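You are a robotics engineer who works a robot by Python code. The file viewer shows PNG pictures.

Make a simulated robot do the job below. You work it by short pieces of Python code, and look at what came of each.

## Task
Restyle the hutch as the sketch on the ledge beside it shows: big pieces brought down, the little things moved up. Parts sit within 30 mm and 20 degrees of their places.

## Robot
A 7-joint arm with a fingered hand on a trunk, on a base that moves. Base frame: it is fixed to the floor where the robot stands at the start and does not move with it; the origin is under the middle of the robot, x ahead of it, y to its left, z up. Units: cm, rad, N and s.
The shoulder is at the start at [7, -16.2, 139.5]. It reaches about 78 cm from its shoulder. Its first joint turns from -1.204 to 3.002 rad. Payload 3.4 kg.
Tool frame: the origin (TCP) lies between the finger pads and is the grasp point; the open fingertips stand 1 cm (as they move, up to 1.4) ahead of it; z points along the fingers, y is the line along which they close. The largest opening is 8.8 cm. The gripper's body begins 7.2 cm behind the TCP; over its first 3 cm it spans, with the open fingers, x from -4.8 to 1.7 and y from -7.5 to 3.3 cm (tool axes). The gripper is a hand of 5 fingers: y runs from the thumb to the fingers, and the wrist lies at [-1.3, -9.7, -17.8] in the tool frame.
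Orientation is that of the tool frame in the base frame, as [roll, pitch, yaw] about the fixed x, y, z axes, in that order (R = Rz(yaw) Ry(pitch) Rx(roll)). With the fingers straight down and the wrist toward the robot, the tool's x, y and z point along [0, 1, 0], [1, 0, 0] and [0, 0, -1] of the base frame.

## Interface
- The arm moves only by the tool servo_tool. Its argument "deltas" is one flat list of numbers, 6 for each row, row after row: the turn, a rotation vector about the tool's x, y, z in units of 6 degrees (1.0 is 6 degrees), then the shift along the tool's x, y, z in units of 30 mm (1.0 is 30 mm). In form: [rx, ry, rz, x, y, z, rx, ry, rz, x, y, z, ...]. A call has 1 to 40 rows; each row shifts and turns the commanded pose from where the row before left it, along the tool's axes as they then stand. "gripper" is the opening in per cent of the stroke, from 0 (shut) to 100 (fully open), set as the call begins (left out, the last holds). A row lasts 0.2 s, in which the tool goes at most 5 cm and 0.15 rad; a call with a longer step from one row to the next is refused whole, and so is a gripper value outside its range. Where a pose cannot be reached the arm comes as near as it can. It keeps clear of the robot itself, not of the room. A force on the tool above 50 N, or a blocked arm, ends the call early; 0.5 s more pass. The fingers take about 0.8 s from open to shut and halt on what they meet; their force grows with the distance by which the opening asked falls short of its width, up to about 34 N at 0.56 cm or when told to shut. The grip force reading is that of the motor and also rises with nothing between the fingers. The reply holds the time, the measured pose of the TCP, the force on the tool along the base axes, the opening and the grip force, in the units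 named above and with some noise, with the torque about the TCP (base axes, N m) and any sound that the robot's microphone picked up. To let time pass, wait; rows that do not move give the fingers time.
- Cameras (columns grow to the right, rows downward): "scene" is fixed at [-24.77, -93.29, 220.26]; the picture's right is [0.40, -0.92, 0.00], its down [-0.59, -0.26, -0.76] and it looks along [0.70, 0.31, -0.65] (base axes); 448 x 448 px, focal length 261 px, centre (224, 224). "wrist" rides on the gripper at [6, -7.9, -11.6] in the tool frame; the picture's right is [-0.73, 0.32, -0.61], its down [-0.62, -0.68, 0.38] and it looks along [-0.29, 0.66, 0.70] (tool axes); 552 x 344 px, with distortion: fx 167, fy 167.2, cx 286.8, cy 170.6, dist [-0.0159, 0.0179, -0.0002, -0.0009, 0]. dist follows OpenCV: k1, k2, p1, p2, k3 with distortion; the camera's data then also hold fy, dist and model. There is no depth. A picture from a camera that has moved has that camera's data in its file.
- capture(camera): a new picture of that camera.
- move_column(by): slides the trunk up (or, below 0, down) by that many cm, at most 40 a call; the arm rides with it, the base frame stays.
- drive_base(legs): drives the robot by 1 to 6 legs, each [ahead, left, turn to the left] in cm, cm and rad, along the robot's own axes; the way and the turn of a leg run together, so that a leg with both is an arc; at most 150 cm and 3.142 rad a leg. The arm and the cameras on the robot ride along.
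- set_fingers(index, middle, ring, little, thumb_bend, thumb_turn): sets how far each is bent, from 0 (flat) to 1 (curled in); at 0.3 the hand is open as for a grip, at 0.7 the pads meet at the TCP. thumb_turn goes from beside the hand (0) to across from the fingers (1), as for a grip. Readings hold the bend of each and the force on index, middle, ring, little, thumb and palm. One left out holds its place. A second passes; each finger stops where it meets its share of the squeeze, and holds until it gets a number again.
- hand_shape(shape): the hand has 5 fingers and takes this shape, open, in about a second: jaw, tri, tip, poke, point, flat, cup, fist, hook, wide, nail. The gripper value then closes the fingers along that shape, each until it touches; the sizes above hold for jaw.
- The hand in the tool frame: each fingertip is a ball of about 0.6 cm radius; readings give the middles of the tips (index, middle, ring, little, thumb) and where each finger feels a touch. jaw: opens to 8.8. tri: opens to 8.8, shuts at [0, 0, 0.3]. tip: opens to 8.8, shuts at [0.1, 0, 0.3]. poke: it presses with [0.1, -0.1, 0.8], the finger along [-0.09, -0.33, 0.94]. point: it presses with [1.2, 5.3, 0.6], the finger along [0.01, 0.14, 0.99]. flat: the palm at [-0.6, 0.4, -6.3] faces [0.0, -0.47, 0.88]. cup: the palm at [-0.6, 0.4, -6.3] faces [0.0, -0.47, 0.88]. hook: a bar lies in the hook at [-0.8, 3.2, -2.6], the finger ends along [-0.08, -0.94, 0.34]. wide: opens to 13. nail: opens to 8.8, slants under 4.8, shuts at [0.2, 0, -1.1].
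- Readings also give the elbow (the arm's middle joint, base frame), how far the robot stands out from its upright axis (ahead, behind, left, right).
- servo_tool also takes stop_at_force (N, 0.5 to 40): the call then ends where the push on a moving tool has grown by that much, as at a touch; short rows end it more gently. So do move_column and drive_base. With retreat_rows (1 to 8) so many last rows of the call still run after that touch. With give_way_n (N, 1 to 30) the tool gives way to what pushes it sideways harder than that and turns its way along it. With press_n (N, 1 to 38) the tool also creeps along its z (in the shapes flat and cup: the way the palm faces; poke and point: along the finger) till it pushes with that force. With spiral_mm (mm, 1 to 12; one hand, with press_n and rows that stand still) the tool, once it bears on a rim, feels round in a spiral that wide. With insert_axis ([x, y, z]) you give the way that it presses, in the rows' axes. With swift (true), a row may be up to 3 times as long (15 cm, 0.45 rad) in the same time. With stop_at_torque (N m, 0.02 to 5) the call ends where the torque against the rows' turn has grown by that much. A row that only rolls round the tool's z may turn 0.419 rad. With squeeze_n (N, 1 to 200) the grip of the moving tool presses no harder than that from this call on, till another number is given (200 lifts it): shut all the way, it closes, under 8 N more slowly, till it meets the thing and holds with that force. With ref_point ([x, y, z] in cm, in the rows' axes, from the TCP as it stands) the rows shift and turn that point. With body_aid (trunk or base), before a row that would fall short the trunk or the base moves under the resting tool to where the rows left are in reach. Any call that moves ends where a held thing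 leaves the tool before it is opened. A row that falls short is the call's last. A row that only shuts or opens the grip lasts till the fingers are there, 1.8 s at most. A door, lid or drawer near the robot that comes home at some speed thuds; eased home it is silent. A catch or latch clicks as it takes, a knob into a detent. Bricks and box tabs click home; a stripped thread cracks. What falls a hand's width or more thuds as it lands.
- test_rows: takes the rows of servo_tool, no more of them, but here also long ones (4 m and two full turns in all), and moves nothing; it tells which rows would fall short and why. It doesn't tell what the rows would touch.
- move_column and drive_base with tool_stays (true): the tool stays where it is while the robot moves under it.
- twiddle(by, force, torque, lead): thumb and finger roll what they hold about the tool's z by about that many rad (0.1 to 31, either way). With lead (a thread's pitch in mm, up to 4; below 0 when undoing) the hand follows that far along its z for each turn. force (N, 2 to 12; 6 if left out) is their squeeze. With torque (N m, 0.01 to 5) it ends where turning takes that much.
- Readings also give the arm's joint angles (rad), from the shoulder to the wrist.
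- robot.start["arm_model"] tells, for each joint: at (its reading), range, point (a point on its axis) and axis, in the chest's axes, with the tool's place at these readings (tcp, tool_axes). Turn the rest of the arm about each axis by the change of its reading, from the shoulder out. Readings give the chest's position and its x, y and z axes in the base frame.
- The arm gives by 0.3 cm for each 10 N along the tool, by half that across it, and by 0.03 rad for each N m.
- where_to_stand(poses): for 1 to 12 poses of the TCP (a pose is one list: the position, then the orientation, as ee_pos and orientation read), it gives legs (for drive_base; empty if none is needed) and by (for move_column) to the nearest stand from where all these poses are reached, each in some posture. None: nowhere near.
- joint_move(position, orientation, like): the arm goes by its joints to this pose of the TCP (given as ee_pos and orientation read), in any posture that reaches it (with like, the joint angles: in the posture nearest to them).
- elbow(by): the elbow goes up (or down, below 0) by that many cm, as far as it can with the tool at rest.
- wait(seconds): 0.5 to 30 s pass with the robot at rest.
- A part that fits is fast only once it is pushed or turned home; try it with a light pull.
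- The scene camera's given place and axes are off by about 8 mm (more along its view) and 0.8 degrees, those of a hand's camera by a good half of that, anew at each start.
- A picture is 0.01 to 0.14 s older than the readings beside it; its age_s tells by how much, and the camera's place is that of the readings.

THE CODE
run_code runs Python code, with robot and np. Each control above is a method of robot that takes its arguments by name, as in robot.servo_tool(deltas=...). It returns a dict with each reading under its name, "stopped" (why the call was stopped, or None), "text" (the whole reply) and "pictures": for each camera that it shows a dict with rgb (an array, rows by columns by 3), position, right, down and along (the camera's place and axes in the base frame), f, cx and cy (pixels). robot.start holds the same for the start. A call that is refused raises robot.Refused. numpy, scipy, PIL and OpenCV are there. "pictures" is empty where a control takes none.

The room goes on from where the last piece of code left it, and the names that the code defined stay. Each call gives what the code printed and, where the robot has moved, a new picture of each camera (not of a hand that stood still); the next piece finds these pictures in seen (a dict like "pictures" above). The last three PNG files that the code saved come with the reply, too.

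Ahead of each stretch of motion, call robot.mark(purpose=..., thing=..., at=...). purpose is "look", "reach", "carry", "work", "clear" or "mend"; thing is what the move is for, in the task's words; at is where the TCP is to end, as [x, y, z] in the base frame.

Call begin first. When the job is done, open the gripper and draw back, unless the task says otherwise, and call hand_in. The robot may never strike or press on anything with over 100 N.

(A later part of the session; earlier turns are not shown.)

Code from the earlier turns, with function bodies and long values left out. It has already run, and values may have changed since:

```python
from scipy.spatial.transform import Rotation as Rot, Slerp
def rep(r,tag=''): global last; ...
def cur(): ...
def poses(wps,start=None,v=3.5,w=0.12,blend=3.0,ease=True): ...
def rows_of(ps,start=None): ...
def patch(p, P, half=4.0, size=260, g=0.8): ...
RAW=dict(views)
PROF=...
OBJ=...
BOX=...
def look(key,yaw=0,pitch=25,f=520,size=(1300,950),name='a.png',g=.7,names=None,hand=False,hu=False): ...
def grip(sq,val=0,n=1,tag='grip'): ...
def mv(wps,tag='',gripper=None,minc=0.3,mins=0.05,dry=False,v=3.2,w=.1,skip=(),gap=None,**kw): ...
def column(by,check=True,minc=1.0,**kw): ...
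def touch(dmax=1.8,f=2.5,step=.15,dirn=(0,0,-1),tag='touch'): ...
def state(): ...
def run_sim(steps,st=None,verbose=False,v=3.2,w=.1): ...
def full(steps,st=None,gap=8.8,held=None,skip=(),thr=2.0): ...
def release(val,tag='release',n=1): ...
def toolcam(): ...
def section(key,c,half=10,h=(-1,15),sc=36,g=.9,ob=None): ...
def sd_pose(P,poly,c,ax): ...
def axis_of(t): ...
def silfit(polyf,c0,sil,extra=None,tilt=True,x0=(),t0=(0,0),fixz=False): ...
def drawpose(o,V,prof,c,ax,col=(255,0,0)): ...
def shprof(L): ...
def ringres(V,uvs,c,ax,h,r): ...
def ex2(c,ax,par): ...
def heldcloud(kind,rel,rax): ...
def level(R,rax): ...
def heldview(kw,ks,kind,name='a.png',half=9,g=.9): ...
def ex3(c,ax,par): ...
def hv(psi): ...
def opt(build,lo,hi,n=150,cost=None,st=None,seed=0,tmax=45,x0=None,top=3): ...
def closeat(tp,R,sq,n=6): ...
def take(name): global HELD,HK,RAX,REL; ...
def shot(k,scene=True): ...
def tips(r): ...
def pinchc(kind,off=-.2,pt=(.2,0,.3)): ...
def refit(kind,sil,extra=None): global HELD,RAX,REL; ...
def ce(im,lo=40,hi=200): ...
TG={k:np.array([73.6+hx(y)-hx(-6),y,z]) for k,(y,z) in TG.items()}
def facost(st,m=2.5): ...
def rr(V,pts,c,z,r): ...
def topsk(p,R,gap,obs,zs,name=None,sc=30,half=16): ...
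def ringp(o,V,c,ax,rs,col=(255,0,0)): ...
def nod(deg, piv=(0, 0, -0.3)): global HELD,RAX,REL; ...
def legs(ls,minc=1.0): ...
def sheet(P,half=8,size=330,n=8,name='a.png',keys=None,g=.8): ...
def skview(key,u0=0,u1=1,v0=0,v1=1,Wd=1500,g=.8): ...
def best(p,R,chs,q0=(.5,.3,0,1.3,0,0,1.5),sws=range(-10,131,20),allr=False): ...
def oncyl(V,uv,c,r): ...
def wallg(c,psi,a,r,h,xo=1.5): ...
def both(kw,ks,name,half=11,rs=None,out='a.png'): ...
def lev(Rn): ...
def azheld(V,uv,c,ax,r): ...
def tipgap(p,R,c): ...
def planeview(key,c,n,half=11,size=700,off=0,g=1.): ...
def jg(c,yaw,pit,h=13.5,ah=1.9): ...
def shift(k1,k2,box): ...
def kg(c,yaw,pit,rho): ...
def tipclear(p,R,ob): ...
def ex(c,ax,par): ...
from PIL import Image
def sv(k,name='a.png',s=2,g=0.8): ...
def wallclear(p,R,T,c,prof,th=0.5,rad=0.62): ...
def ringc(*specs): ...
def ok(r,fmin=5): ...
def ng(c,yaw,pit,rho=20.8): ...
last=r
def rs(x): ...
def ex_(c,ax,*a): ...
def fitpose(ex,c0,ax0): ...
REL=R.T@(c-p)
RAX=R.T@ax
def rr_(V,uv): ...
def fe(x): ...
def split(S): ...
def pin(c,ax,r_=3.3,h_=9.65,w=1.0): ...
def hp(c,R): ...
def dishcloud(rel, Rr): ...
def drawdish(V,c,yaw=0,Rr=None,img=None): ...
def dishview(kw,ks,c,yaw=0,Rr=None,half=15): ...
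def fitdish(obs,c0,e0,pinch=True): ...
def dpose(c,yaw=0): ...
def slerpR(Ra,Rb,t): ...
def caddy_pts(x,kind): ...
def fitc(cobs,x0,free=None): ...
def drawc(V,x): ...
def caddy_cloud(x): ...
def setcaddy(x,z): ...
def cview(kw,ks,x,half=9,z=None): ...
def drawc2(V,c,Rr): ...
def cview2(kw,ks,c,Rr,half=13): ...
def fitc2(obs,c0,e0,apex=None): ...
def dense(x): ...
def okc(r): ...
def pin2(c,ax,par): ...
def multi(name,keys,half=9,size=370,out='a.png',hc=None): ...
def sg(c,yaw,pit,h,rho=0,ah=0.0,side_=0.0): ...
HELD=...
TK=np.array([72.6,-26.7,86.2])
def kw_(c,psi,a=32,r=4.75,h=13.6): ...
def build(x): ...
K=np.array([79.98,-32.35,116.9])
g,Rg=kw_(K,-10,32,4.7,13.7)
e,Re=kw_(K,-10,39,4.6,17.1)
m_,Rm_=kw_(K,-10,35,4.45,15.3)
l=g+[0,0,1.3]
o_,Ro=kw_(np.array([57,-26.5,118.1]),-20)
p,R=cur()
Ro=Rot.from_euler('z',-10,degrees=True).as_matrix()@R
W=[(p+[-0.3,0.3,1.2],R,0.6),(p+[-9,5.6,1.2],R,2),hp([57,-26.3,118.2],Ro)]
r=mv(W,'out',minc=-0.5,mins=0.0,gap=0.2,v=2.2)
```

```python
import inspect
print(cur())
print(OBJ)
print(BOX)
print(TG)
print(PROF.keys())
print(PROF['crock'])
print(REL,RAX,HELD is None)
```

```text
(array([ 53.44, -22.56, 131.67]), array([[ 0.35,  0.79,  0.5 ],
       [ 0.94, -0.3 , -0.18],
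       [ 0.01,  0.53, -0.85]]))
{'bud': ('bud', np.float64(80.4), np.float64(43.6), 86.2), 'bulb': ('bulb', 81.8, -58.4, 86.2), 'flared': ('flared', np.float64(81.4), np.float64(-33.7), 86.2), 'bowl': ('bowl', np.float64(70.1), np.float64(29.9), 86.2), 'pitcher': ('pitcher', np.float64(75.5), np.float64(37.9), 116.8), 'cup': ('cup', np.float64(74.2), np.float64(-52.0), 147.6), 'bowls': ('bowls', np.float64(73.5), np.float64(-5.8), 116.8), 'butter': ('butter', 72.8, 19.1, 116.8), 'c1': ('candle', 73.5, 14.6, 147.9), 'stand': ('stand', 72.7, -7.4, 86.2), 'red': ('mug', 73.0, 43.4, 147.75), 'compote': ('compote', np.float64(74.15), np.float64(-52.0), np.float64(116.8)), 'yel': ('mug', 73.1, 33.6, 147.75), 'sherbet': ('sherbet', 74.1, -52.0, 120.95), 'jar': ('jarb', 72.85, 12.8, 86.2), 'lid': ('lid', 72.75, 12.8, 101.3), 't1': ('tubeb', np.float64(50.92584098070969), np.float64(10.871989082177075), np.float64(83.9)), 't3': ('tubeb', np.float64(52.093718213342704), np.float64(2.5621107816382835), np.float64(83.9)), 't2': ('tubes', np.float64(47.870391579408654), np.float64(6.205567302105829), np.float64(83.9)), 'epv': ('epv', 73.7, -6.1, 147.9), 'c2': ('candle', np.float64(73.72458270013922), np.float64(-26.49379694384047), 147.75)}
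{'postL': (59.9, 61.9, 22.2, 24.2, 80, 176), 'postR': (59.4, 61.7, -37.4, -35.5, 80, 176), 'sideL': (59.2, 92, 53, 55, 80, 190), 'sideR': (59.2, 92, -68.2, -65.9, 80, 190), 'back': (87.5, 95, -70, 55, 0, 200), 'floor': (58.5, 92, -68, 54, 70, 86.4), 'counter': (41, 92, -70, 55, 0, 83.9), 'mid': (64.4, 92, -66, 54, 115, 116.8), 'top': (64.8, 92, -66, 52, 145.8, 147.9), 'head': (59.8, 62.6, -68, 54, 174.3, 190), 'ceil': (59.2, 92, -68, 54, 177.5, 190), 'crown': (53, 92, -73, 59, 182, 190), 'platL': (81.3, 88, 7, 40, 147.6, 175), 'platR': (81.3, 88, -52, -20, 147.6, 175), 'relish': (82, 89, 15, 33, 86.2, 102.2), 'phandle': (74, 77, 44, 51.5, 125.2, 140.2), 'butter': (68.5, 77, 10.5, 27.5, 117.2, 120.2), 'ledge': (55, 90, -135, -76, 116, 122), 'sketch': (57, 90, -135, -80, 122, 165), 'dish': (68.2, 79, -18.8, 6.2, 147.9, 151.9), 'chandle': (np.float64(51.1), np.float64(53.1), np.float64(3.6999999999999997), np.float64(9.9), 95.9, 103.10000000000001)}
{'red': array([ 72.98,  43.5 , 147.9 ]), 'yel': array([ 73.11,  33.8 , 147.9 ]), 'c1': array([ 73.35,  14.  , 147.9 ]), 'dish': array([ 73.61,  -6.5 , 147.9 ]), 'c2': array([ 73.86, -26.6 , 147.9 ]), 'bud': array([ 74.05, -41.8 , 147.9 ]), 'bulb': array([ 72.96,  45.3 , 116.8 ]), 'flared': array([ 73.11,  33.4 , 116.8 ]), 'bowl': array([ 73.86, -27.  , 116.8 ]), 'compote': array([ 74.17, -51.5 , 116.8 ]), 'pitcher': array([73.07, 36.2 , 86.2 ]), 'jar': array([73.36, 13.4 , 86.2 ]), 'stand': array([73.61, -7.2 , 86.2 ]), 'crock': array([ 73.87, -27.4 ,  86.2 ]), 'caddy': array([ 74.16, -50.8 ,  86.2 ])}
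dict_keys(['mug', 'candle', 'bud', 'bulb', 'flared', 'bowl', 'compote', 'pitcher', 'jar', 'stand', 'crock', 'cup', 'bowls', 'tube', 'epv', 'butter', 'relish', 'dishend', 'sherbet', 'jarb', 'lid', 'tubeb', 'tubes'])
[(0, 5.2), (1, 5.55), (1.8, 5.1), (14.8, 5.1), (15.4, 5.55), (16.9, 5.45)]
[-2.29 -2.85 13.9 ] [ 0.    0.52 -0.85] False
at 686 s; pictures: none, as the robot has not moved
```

```python
import dis
print(kw_(np.array([72.6,-26.7,86.2]),-45))
Vs_=shot(153)
print(type(Vs_))
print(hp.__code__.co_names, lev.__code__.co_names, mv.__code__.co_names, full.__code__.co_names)
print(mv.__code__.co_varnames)
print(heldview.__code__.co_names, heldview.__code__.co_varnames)
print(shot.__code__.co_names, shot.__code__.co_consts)
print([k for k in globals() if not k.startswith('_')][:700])
```

```text
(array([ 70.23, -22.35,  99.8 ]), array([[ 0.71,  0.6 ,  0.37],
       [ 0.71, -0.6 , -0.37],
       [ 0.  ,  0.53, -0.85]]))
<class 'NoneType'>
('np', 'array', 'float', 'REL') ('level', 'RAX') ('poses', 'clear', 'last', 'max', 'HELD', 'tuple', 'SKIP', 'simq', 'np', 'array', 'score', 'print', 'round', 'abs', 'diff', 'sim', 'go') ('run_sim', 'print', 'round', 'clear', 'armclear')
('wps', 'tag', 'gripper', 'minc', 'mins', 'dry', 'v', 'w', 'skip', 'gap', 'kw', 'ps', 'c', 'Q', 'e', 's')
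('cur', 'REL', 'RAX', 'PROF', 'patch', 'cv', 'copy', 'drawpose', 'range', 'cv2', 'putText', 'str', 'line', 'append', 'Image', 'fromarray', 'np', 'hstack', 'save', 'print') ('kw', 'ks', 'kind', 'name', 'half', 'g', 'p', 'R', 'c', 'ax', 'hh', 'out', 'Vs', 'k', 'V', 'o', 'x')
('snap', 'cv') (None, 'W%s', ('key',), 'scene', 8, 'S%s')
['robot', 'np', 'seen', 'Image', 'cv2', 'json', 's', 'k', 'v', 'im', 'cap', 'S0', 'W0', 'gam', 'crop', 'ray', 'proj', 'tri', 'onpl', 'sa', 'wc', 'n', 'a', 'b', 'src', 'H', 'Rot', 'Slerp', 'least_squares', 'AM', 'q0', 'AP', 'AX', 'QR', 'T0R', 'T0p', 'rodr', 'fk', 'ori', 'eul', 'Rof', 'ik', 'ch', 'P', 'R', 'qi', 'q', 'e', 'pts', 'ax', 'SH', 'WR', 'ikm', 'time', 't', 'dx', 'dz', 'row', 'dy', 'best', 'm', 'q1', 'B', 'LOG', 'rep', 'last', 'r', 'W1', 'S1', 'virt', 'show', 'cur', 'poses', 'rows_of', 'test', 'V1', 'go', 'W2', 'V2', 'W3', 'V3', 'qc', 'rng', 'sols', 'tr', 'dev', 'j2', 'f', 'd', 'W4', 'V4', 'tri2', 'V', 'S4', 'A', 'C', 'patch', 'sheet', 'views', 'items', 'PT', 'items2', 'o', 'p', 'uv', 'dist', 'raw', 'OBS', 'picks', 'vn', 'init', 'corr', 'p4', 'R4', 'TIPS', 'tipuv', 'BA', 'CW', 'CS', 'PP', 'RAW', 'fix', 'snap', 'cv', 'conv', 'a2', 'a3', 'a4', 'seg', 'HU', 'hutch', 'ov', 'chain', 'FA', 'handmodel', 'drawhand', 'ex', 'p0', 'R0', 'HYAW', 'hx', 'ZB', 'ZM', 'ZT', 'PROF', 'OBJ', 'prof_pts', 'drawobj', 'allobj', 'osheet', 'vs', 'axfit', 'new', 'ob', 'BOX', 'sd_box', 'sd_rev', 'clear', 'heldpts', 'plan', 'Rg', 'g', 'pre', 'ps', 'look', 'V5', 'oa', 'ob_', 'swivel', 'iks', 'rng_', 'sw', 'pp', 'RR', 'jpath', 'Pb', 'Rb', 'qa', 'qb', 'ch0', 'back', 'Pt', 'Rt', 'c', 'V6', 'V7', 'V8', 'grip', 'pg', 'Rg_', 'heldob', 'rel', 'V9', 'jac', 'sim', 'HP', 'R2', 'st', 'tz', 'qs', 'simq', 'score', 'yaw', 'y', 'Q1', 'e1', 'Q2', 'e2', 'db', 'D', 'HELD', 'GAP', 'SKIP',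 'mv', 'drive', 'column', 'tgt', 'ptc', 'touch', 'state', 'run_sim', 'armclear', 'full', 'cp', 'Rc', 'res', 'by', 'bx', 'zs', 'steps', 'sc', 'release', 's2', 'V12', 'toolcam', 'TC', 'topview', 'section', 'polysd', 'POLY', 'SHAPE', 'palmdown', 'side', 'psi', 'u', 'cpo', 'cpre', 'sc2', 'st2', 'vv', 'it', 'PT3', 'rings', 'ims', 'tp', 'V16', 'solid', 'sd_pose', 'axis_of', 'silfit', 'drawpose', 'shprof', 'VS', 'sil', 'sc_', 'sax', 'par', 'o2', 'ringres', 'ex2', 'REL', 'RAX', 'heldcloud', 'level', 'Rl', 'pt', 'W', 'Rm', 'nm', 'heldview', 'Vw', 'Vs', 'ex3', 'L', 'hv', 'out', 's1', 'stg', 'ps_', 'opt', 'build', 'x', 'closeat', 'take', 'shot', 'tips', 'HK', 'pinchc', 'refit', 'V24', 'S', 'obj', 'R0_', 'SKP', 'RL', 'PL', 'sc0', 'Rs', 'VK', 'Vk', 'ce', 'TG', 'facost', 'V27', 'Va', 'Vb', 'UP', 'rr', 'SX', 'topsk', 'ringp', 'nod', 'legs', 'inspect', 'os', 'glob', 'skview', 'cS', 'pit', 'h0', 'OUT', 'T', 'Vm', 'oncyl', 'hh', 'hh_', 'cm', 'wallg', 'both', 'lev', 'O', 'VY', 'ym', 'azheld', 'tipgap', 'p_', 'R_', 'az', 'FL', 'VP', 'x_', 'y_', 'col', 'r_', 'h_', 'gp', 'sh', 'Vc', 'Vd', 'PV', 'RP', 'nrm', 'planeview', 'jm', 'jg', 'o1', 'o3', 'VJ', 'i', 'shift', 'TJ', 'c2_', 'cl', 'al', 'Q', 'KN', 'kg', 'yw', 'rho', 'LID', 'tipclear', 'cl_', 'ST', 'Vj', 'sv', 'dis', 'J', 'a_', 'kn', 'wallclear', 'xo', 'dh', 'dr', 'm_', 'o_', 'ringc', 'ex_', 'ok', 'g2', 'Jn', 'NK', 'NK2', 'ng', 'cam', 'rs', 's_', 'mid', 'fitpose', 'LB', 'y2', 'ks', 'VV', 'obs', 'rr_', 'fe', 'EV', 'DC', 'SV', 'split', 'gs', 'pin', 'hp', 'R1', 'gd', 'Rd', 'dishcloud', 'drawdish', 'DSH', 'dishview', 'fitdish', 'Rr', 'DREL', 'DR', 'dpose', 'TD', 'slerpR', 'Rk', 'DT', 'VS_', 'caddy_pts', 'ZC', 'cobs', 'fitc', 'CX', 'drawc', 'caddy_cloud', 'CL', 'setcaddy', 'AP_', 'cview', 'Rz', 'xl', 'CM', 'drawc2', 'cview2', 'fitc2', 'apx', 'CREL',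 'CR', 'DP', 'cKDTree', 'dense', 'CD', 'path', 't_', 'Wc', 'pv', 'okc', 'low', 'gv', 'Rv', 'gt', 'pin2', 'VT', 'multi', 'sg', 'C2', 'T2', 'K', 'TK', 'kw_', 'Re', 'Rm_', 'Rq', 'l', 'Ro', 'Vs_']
at 686 s; pictures: none, as the robot has not moved
```

```python
p,R=cur()
print(TK, last()['chest'] if callable(last) and 'chest' in last() else None)
Rl=lev(R)
def yawR(R,d): return Rot.from_euler('z',d,degrees=True).as_matrix()@R
def psiof(R): 
    return np.degrees(np.arctan2(R[1,2],R[0,2]))
print(psiof(R),psiof(Rl), np.degrees(Rot.from_matrix(Rl@R.T).magnitude()))
Re=yawR(Rl,-45-psiof(Rl)); Rm_=yawR(Rl,-35-psiof(Rl))
c0=p+R@REL
print(c0)
for (bx,by_,cz) in [(-2,8,-26),(0,8,-26),(0,5,-28)]:
    c1=c0+[bx,by_,cz]
    S=[('base',(bx,by_,0)),('base',(0,0,cz)),('arm',[(hp([60,-25,89.2],Rm_),Rm_),(hp([68,-26.5,87.8],Re),Re),(hp(TK+[0,0,0.8],Re),Re)])]
    print(bx,by_,cz,c1)
    full(S,gap=0.6,held=HELD)
```

```text
[ 72.6 -26.7  86.2] None
-19.570620443548332 -20.02823677962358 0.692301130868901
[ 57.31 -26.32 118.35]
-2 8 -26 [ 55.31 -18.32  92.35]
Traceback (most recent call last):
  File "code276", line 15, in <module>
    full(S,gap=0.6,held=HELD)
    ~~~~^^^^^^^^^^^^^^^^^^^^^
  File "code37", line 40, in full
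    sc,s2=run_sim(steps,st,True);print('score',round(sc[0],2),sc[1])
          ~~~~~~~^^^^^^^^^^^^^^^
  File "code37", line 9, in run_sim
    ps=poses(s[1],start=(st['p'],st['R']),v=v,w=w);Q,e=simq(ps,st['q'],st['ch']);QQ.append(Q);E=max(E,e)
  File "code8", line 24, in poses
    p=np.array(wp[0],float) if wp[0] is not None else Ps[-1];R=wp[1] if wp[1] is not None else Rs[-1]
      ~~~~~~~~^^^^^^^^^^^^^
ValueError: setting an array element with a sequence. The requested array has an inhomogeneous shape after 2 dimensions. The detected shape was (2, 3) + inhomogeneous part.
at 686 s; pictures: none, as the robot has not moved
```

```python
print(hp([60,-25,89.2],Rm_))
for (bx,by_,cz) in [(-2,8,-26),(0,8,-26),(0,5,-28)]:
    c1=c0+[bx,by_,cz]
    S=[('base',(bx,by_,0)),('base',(0,0,cz)),('arm',[hp([60,-25,89.2],Rm_),hp([68,-26.5,87.8],Re),hp(TK+[0,0,0.8],Re)])]
    print(bx,by_,cz,c1)
    full(S,gap=0.6,held=HELD)
```

```text
(array([ 57.39, -20.4 , 102.56]), array([[ 0.58,  0.7 ,  0.43],
       [ 0.82, -0.49, -0.3 ],
       [ 0.  ,  0.52, -0.85]]))
-2 8 -26 [ 55.31 -18.32  92.35]
 arm {'lim': 0.14, 'j': 6.0, 'sig': 8.9, 'j2': 1.39, 'j6': -1.09, 'j4': 1.06, 'step': 0.2} err 0 step 0.2 end [ 1.46  0.73 -1.68  1.06  0.34 -1.09  1.61] sw 97
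score 0.13 {'lim': 0.14, 'j': 6.0, 'sig': 8.9, 'j2': 1.39, 'j6': -1.09, 'j4': 1.06, 'step': 0.2}
clear(4 rows): []
clear(10 rows): []
clear(9 rows): [(0.6, 'floor', 'HELD', 8), (1.3, 'o:flared', 'HELD', 8)]
forearm: []
0 8 -26 [ 57.31 -18.32  92.35]
 arm {'lim': 0.1, 'j': 6.0, 'sig': 10.29, 'j2': 1.4, 'j6': -1.15, 'j4': 1.21, 'step': 0.19} err 0 step 0.19 end [ 1.46  0.8  -1.69  1.21  0.32 -1.15  1.64] sw 97
score 0.1 {'lim': 0.1, 'j': 6.0, 'sig': 10.29, 'j2': 1.4, 'j6': -1.15, 'j4': 1.21, 'step': 0.19}
clear(4 rows): []
clear(10 rows): []
clear(9 rows): [(0.6, 'floor', 'HELD', 8), (1.3, 'o:flared', 'HELD', 8)]
forearm: []
0 5 -28 [ 57.31 -21.32  90.35]
 arm {'lim': -0.01, 'j': 6.0, 'sig': 10.9, 'j2': 1.39, 'j6': -1.21, 'j4': 1.28, 'step': 0.18} err 0 step 0.18 end [ 1.5   0.78 -1.67  1.28  0.34 -1.26  1.62] sw 96
score -0.01 {'lim': -0.01, 'j': 6.0, 'sig': 10.9, 'j2': 1.39, 'j6': -1.21, 'j4': 1.28, 'step': 0.18}
clear(3 rows): []
clear(11 rows): []
clear(9 rows): [(0.6, 'floor', 'HELD', 8), (1.3, 'o:flared', 'HELD', 8)]
forearm: []
at 686 s; pictures: none, as the robot has not moved
```

```python
robot.mark(purpose='carry',thing='green crock',at=[float(x) for x in hp(TK,Re)[0]])
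r=legs([(-2,8)]); ok(r,5)
r=column(-26); ok(r,5)
r=mv([hp([60,-25,89.2],Rm_),hp([68,-26.5,87.8],Re),hp(TK+[-0.6,0,1.2],Re)],'crock in',gap=0.6); ok(r,5)
shot(154)
Vw,Vs=heldview('W154','S154','crock',half=13)
```

```text
clear(6 rows): []
drive t 687.4 pos [51.41, -14.46, 131.48] F [0.4, -0.1, -7.6] M [0.31, 0.23, -0.04] gap 0.07 ff [23.3, 6.1, 3.0, 3.4, 31.8, 0.0] q [1.56, 1.393, -1.682, 2.262, 0.278, -1.206, 1.536] elb [15.3, -27.12, 144.21] base [0.66, 19.02, -0.008] chz 144.74  
clear(15 rows): []
column t 690.9 pos [51.31, -14.5, 105.7] F [-0.3, -0.5, -7.1] M [0.27, 0.21, 0.0] gap 0.14 ff [25.8, 4.2, 2.9, 4.5, 33.3, 0.0] q [1.606, 1.393, -1.719, 2.264, 0.29, -1.208, 1.534] elb [15.2, -27.26, 118.35] base [0.66, 19.01, -0.008] chz 118.49  
clear(9 rows): [(1.0, 'floor', 'HELD', 7.5)]
  joints 0.13 {'lim': 0.15, 'j': 6.0, 'sig': 9.16, 'j2': 1.39, 'j6': -1.09, 'j4': 1.1, 'step': 0.2} step 0.2
crock in t 693.2 pos [70.24, -21.2, 100.38] F [0.9, 0.5, -7.1] M [0.33, 0.13, -0.01] gap 0.14 ff [25.8, 4.3, 3.3, 4.5, 32.9, 0.0] q [1.459, 0.733, -1.665, 1.096, 0.333, -1.105, 1.604] elb [31.37, -15.81, 115.56] base [0.66, 19.01, -0.008] chz 118.88  
  off by [ 0.01  0.51 -0.38] 0.4
held base [ 72.02 -26.09  86.99] axis [-0.   -0.01  1.  ]
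at 693 s; pictures: scene, wrist, a.png
```

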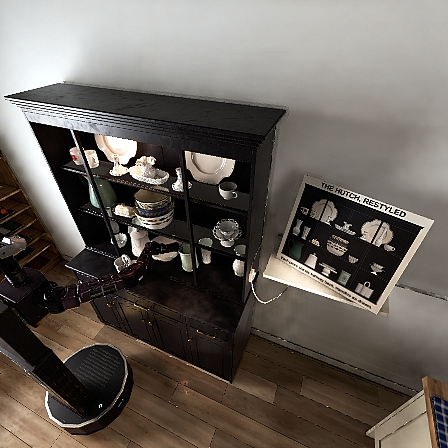

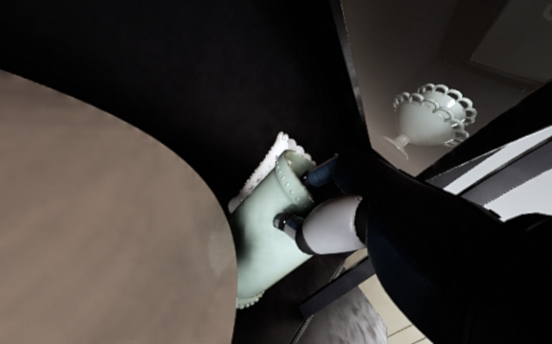

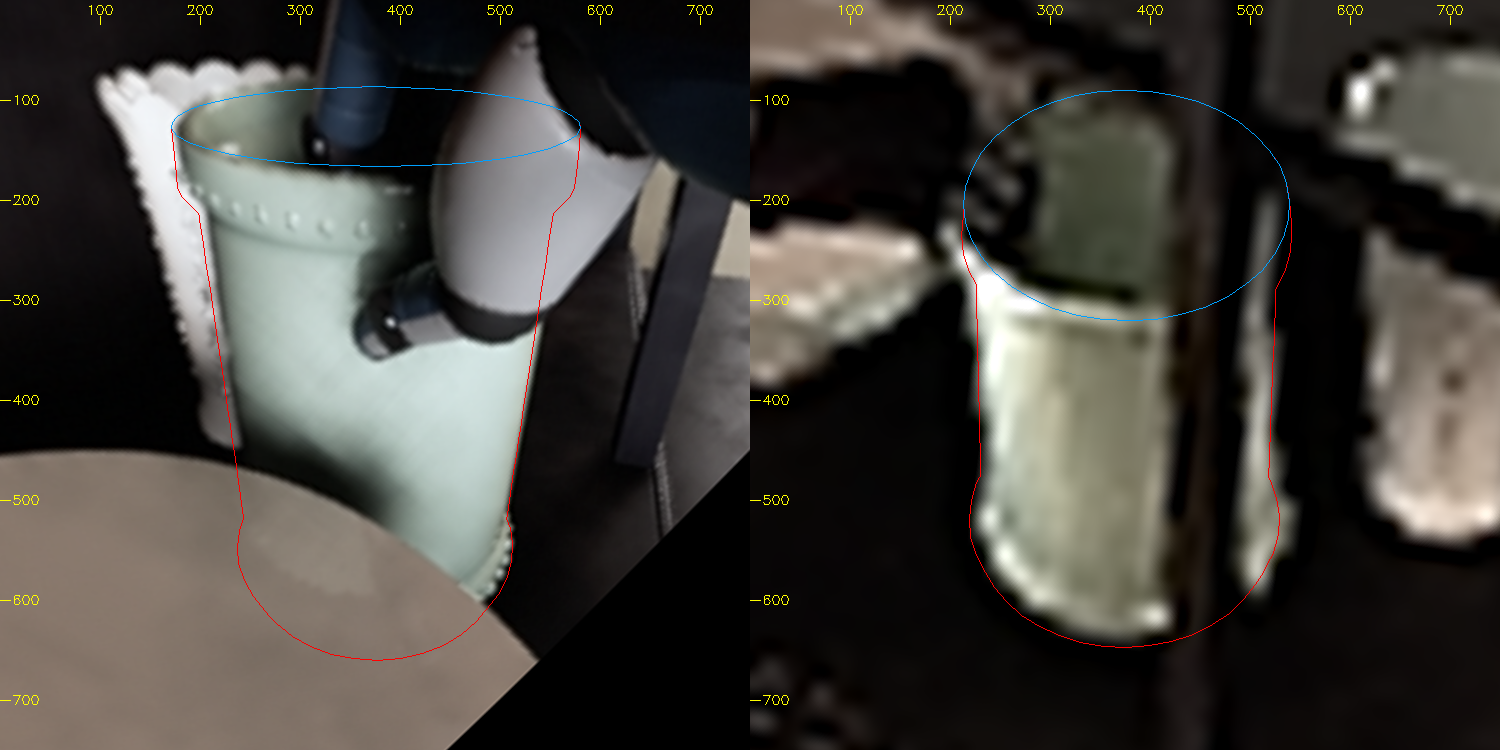

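```python
p,R=cur()
Rl=lev(R)
print(psiof(R),psiof(Rl))
r=mv([hp(TK+[0,-0.2,0.6],Rl)],'over',gap=0.6,minc=0.1); ok(r,5)
r=touch(1.6,f=2.5)
p,R=cur(); print('base',p+R@REL, R@RAX)
r=robot.wait(seconds=0.5); rep(r,'wait')
shot(155)
Vw,Vs=heldview('W155','S155','crock',half=13)
```

```text
-44.413467670417475 -44.89047976192449
clear(3 rows): [(0.4, 'floor', 'HELD', 2), (1.2, 'o:flared', 'HELD', 2)]
  joints 0.31 {'lim': 0.31, 'j': 6.0, 'sig': 8.82, 'j2': 0.74, 'j6': -1.07, 'j4': 1.05, 'step': 0.02} step 0.02
over t 694.2 pos [70.88, -22.18, 100.38] F [0.9, -0.9, -6.6] M [0.33, 0.12, -0.01] gap 0.14 ff [26.0, 4.3, 3.0, 4.4, 33.2, 0.0] q [1.452, 0.717, -1.663, 1.035, 0.33, -1.063, 1.59] elb [31.9, -15.52, 115.85] base [0.66, 19.01, -0.008] chz 118.88  
touch t 696.0 pos [70.85, -22.21, 99.76] F [0.2, -0.9, -4.8] M [0.36, 0.14, -0.01] gap 0.15 ff [26.0, 4.5, 3.3, 4.5, 33.4, 0.1] q [1.44, 0.707, -1.662, 1.014, 0.321, -1.052, 1.59] elb [31.9, -15.15, 115.22] base [0.66, 19.01, -0.008] chz 118.88 STOP stopped in row 7: the force on the tool changed by as much as was asked; the commanded pose now lies on the row's line, as far along as the tool got
base [ 72.6  -27.31  86.44] [0.   0.01 1.  ]
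wait t 696.6 pos [70.73, -22.13, 99.79] F [0.4, 0.0, -5.1] M [0.31, 0.13, -0.02] gap 0.15 ff [25.6, 4.4, 3.4, 4.2, 32.6, 0.1] q [1.438, 0.709, -1.662, 1.019, 0.318, -1.058, 1.592] elb [31.9, -15.15, 115.22] base [0.66, 19.01, -0.008] chz 118.88  
held base [ 72.5  -27.25  86.48] axis [0.   0.01 1.  ]
at 697 s; pictures: scene, wrist, a.png
```

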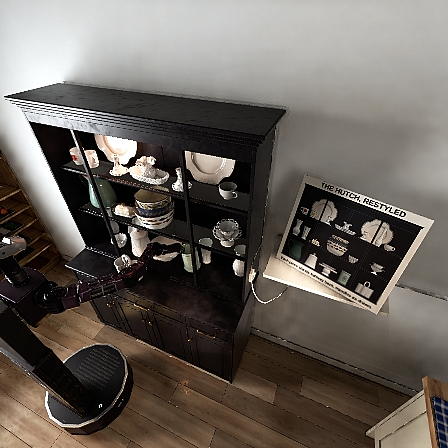

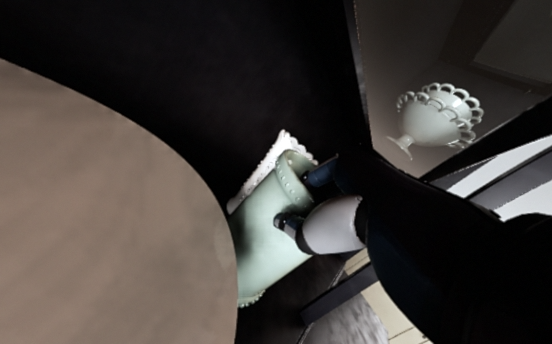

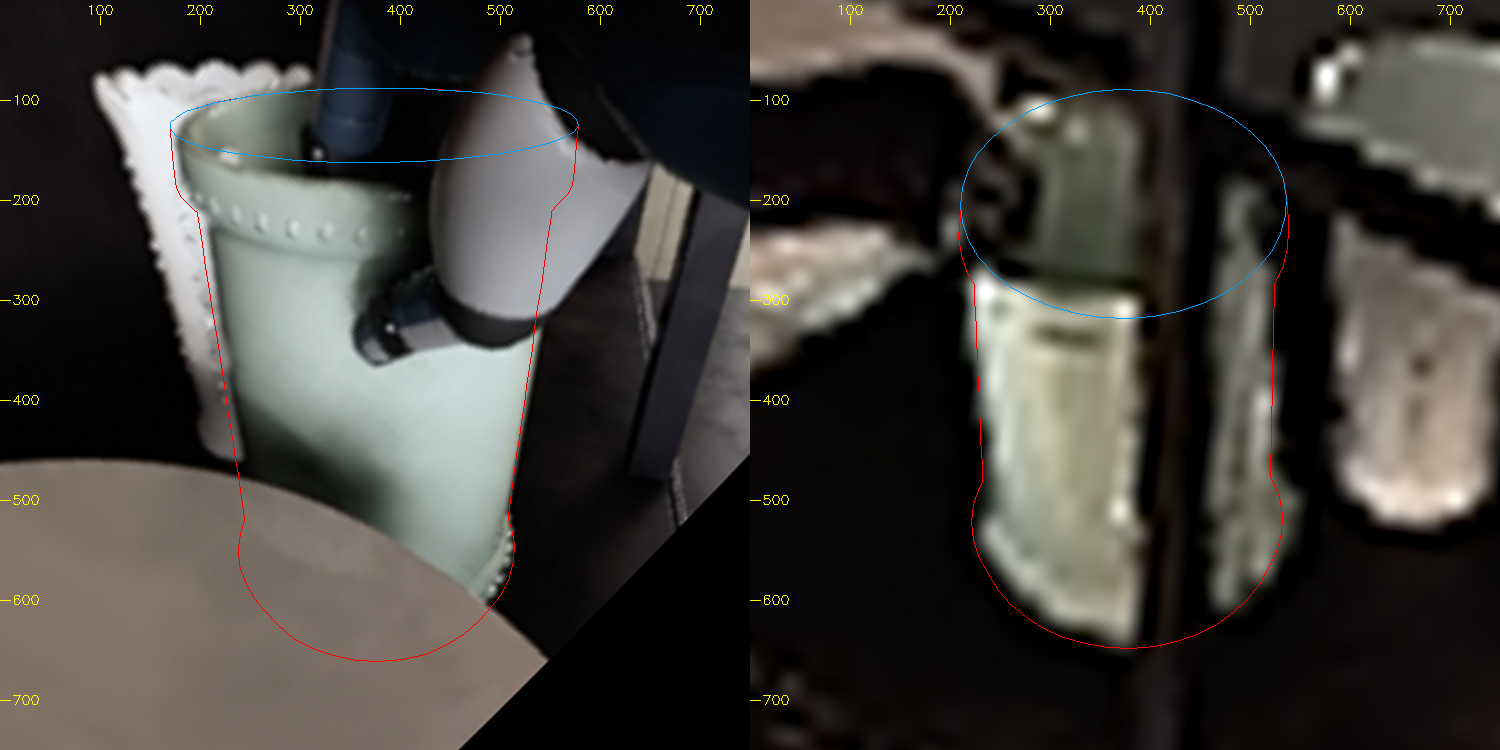

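```python
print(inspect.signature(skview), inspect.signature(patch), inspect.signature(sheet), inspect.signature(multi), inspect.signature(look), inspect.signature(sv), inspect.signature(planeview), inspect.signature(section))
print(sorted(RAW.keys(),key=lambda s:(s[0],len(s),s)))
Vk=skview('WK')
```

```text
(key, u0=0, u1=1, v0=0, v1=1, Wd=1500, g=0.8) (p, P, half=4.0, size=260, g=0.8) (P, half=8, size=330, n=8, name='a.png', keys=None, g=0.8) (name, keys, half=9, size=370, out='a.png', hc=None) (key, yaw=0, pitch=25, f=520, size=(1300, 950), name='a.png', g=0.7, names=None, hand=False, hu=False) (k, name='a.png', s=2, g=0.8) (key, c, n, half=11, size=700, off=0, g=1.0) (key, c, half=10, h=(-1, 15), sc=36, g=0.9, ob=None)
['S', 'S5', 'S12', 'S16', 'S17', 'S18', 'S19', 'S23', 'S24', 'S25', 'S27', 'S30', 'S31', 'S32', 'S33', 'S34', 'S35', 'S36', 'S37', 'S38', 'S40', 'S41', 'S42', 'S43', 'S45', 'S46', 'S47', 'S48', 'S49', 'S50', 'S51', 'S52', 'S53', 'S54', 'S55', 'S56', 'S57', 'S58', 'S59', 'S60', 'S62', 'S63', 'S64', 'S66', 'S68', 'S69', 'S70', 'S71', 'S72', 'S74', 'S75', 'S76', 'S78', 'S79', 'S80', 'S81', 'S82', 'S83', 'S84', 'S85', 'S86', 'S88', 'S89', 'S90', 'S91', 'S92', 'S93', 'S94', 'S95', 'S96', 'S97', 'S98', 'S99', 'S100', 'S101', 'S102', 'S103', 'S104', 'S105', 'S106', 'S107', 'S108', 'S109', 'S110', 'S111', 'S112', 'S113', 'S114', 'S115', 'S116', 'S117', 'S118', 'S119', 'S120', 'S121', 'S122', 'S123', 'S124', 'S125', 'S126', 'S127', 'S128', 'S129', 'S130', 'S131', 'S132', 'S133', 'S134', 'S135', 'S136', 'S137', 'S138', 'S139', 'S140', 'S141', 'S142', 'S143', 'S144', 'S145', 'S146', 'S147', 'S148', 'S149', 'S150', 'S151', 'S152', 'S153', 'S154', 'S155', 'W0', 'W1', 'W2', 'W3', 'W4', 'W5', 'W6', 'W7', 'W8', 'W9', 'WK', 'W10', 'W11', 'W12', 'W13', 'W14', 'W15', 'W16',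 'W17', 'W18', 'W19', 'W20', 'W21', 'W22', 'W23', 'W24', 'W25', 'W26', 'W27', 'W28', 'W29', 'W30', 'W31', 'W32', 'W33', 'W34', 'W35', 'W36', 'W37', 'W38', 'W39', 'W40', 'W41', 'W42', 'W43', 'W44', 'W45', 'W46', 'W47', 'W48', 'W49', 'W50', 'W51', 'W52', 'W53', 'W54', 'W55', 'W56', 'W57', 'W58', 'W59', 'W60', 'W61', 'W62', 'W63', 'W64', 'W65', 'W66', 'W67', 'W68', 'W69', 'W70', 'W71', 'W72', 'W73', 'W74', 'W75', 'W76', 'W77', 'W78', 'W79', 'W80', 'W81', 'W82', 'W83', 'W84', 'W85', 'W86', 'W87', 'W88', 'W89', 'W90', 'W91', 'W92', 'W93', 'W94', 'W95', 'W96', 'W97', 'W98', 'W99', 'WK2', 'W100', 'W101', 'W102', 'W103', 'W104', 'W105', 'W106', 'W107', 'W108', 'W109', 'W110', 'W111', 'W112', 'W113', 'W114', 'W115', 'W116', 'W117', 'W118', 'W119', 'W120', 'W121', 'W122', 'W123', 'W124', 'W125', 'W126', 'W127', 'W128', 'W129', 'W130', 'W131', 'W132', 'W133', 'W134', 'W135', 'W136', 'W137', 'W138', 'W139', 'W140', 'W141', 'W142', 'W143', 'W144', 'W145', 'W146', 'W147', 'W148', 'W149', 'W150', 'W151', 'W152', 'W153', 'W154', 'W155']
at 697 s; pictures: none, as the robot has not moved
```

```python
Vk=skview('WK')
Image.open('a.png').save('b.png')
sheet(np.array([72.5,-27.3,95.]),half=11,size=370,n=4,name='c.png',keys=['S154','S155'])
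import os
print(K if 'K' in globals() else None)
```

```text
['S154', 'S155']
[ 79.98 -32.35 116.9 ]
at 697 s; pictures: b.png, c.png
```

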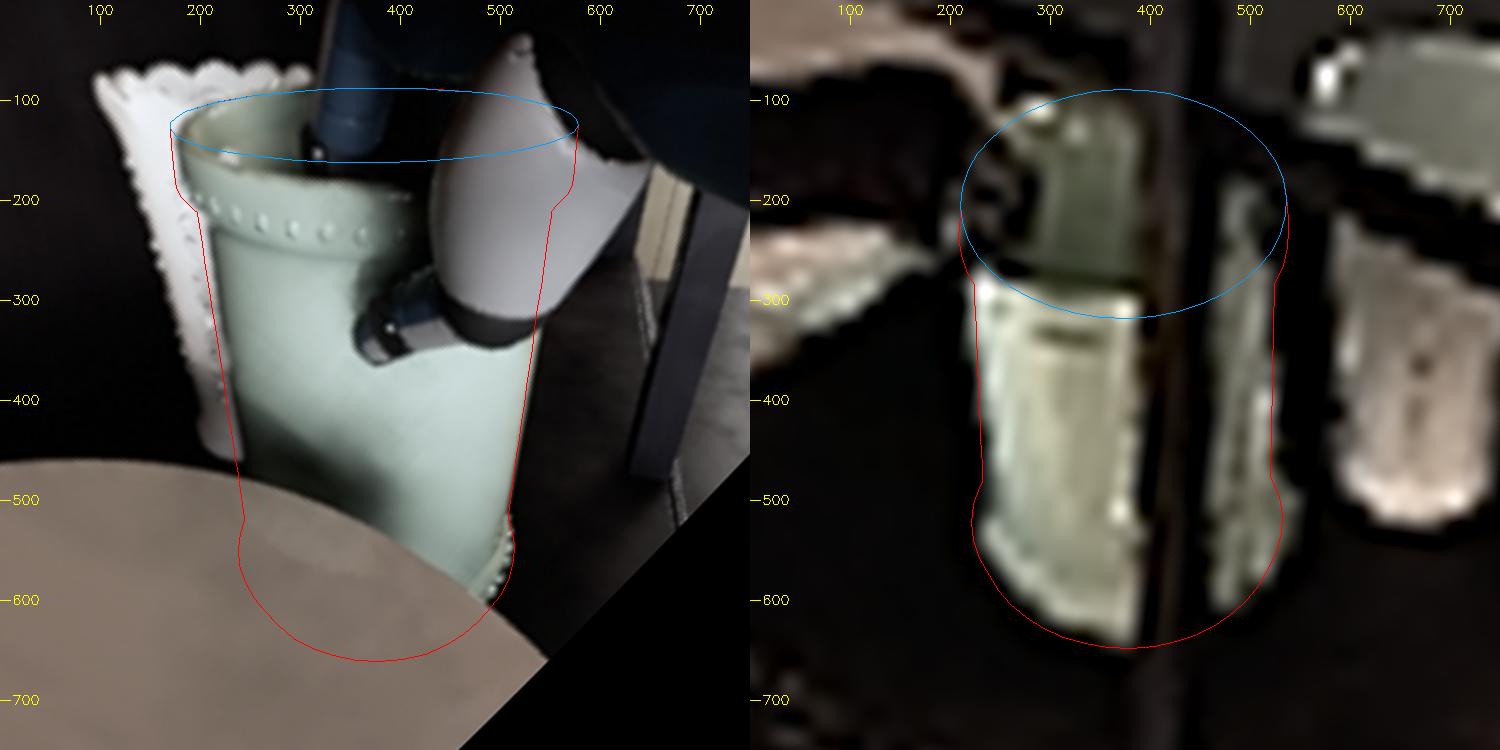

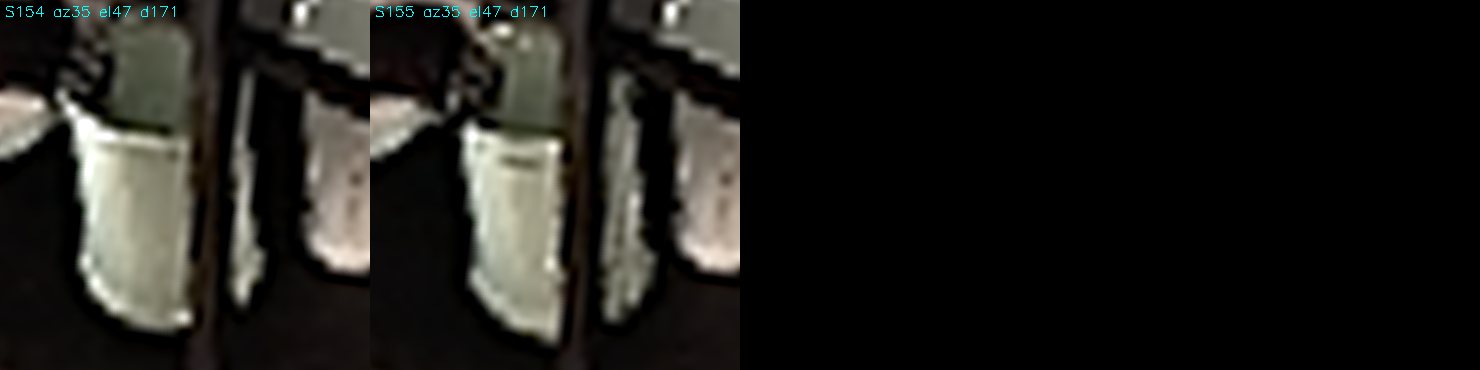

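```python
Vk=skview('WK')
print(type(Vk), Vk.keys() if isinstance(Vk,dict) else getattr(Vk,'shape',None))
img=Vk['rgb'] if isinstance(Vk,dict) else Vk
if isinstance(img,tuple): img=img[0]
Image.fromarray(np.asarray(img)).save('b.png')
sheet(np.array([79.98,-32.35,125.]),half=11,size=370,n=8,name='c.png')
```

```text
<class 'numpy.ndarray'> (1201, 1500, 3)
['W151', 'W72', 'W74', 'W73', 'W71', 'W70', 'W50', 'W52', 'W51', 'W150', 'W155', 'W154', 'W117', 'W107', 'W114', 'W115', 'W116', 'W91', 'W27', 'W92', 'W93', 'W95', 'W94', 'W104', 'W152', 'W153', 'W148', 'W147', 'W16', 'W149', 'W14', 'W13', 'W15', 'W46', 'W31', 'W75', 'W69', 'W77', 'W80', 'W79', 'W96', 'W78', 'W23', 'W81', 'W82', 'W47', 'W21', 'W22', 'W76', 'W85', 'W113', 'W84', 'W118', 'W20', 'W49', 'W119', 'W120', 'W140', 'W83', 'W125', 'W86', 'W139', 'W26', 'W24', 'W25', 'W66', 'W11', 'W3', 'W90', 'W134', 'W48', 'W97', 'W10', 'W137', 'W136', 'W135', 'W101', 'W68', 'W138', 'W2', 'W65', 'W60', 'W64', 'W0', 'S', 'S100', 'S101', 'S102', 'S103', 'S104', 'S105', 'S106', 'S107', 'S108', 'S109', 'S110', 'S111', 'S112', 'S113', 'S114', 'S115', 'S116', 'S117', 'S118', 'S119', 'S12', 'S120', 'S121', 'S122', 'S123', 'S124', 'S125', 'S126', 'S127', 'S128', 'S129', 'S130', 'S131', 'S132', 'S133', 'S134', 'S135', 'S136', 'S137', 'S138', 'S139', 'S140', 'S141', 'S142', 'S143', 'S144', 'S145', 'S146', 'S147', 'S148', 'S149', 'S150', 'S151', 'S152', 'S153', 'S154', 'S155', 'S16', 'S17', 'S18', 'S19', 'S23', 'S24', 'S25', 'S27', 'S30', 'S31', 'S32', 'S33', 'S34', 'S35', 'S36', 'S37', 'S38', 'S40', 'S41', 'S42', 'S43', 'S45', 'S46', 'S47', 'S48', 'S49', 'S5', 'S50', 'S51', 'S52', 'S53', 'S54', 'S55', 'S56', 'S57', 'S58', 'S59', 'S60', 'S62', 'S63', 'S64', 'S66', 'S68', 'S69', 'S70', 'S71', 'S72', 'S74', 'S75', 'S76', 'S78', 'S79', 'S80',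 'S81', 'S82', 'S83', 'S84', 'S85', 'S86', 'S88', 'S89', 'S90', 'S91', 'S92', 'S93', 'S94', 'S95', 'S96', 'S97', 'S98', 'S99', 'W1']
at 697 s; pictures: b.png, c.png
```

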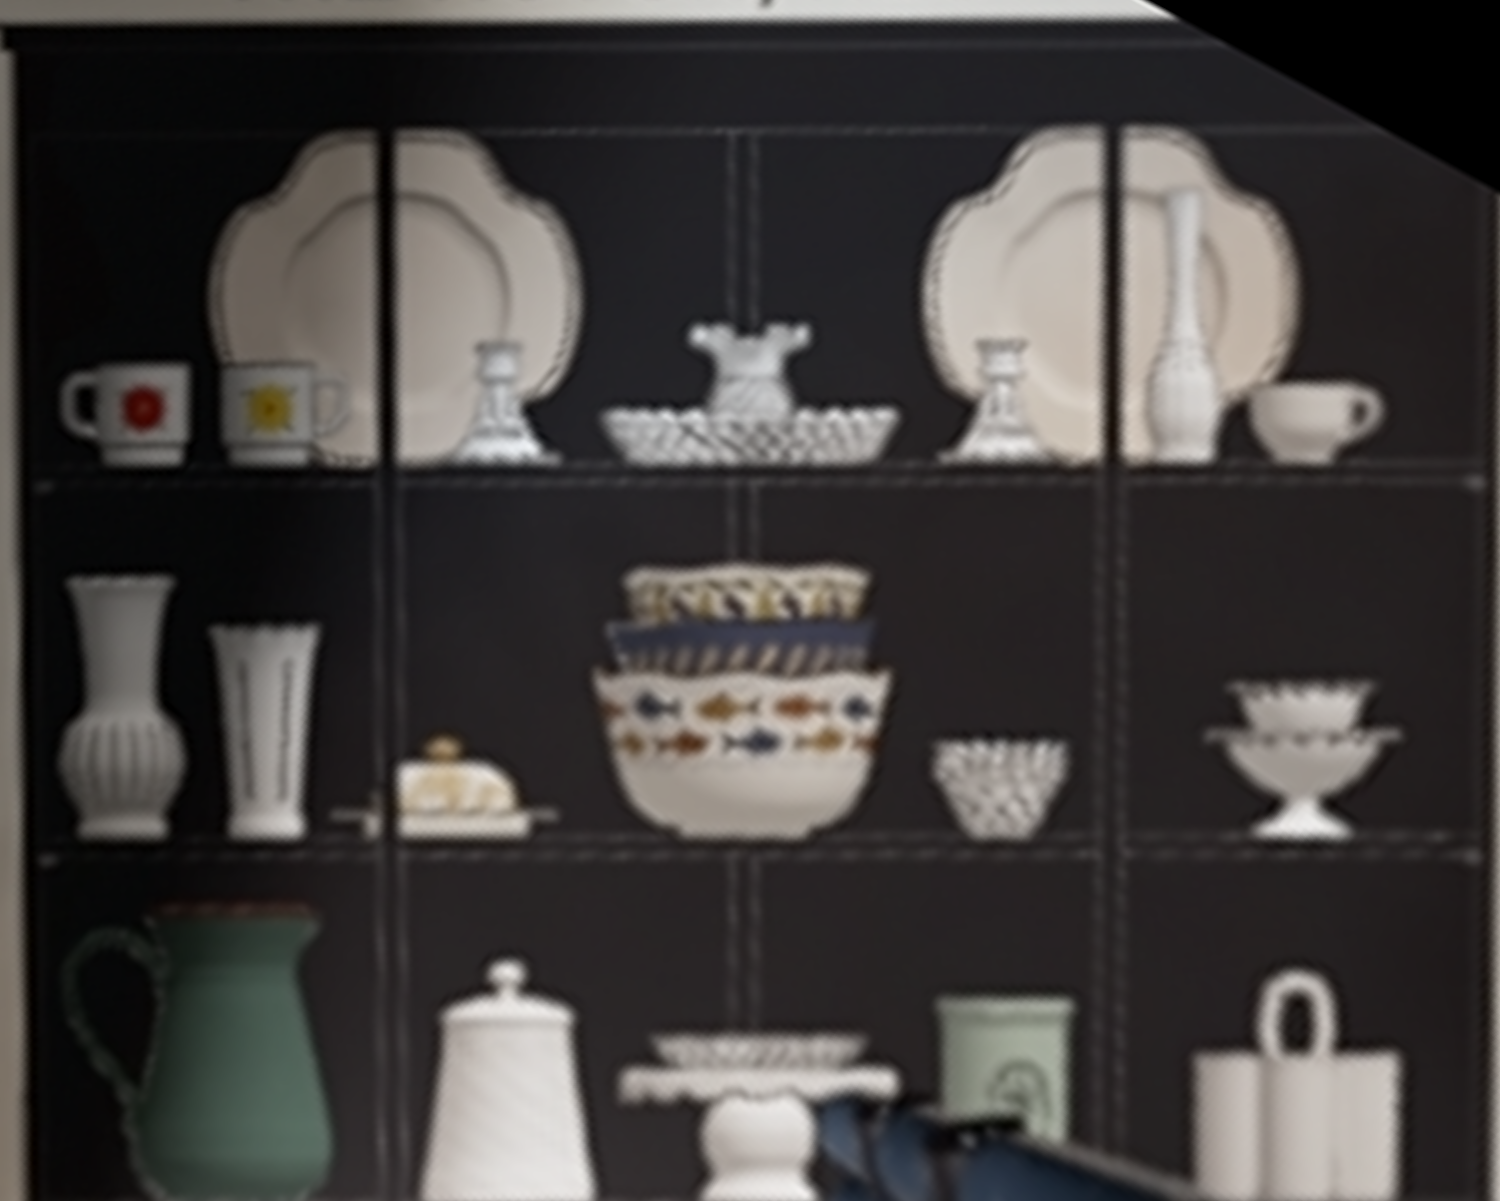

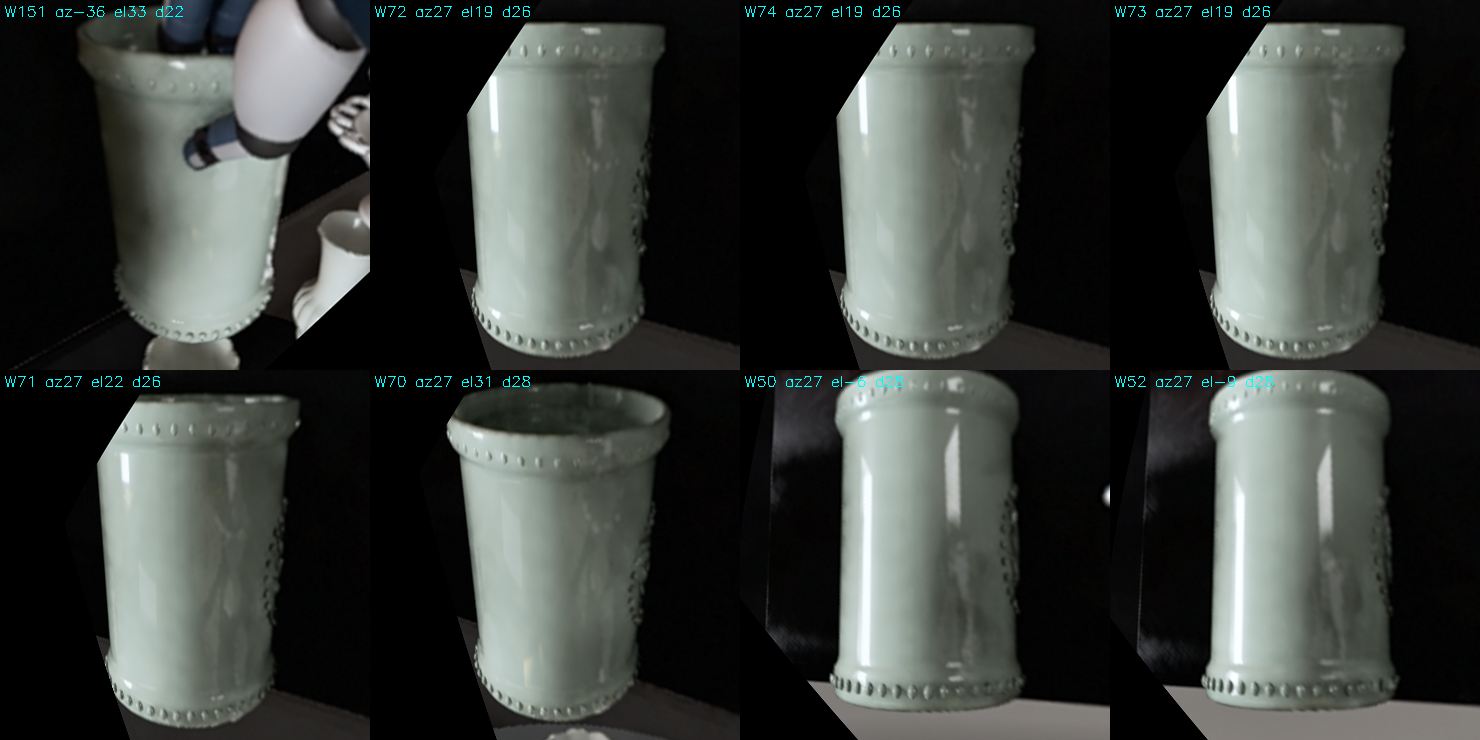

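```python
p,R=cur()
r=mv([(p+[0,0,-0.2],R)],'seat',gap=0.6,minc=-1,mins=0.0,stop_at_force=4)
r=release(10); 
r=release(44)
p,R=cur()
KC=np.array([72.55,-27.4,86.2])
HELD=None; OBJ['crock']=('crock',KC[0],KC[1],86.2)
shot(156)
Vw,Vs=both('W156','S156','crock',half=13)
print(tips())
```

```text
clear(2 rows): [(-0.2, 'floor', 'HELD', 1), (1.2, 'o:flared', 'HELD', 0)]
  joints 0.3 {'lim': 0.35, 'j': 6.0, 'sig': 8.55, 'j2': 0.73, 'j6': -1.06, 'j4': 1.02, 'step': 0.03} step 0.03
seat t 697.9 pos [70.73, -22.16, 99.78] F [-0.5, -0.6, -4.7] M [0.29, 0.08, -0.02] gap 0.15 ff [25.9, 4.5, 3.4, 4.2, 33.1, 0.1] q [1.438, 0.707, -1.658, 1.018, 0.319, -1.056, 1.59] elb [32.16, -15.4, 115.1] base [0.66, 19.01, -0.008] chz 118.88 STOP stopped in row 2: the force on the tool changed by as much as was asked; the commanded pose now lies on the row's line, as far along as the tool got
release t 699.0 pos [70.87, -22.26, 99.57] F [0.0, -1.7, -0.5] M [0.04, 0.03, -0.03] gap 1.16 ff [2.0, 0.2, 0.2, 0.0, 0.0, 0.0] q [1.435, 0.702, -1.658, 1.005, 0.321, -1.051, 1.587] elb [32.17, -15.23, 115.14] base [0.66, 19.01, -0.008] chz 118.81  
release t 700.5 pos [70.92, -22.4, 99.64] F [0.1, -0.1, 0.2] M [0.05, 0.0, 0.0] gap 3.88 ff [0.0, 0.0, 0.1, 0.0, 0.0, 0.0] q [1.433, 0.702, -1.656, 1.0, 0.319, -1.045, 1.587] elb [32.16, -15.21, 114.95] base [0.66, 19.01, -0.008] chz 118.79  
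Traceback (most recent call last):
  File "code283", line 10, in <module>
    print(tips())
          ~~~~^^
TypeError: tips() missing 1 required positional argument: 'r'
at 701 s; pictures: scene, wrist, a.png
```

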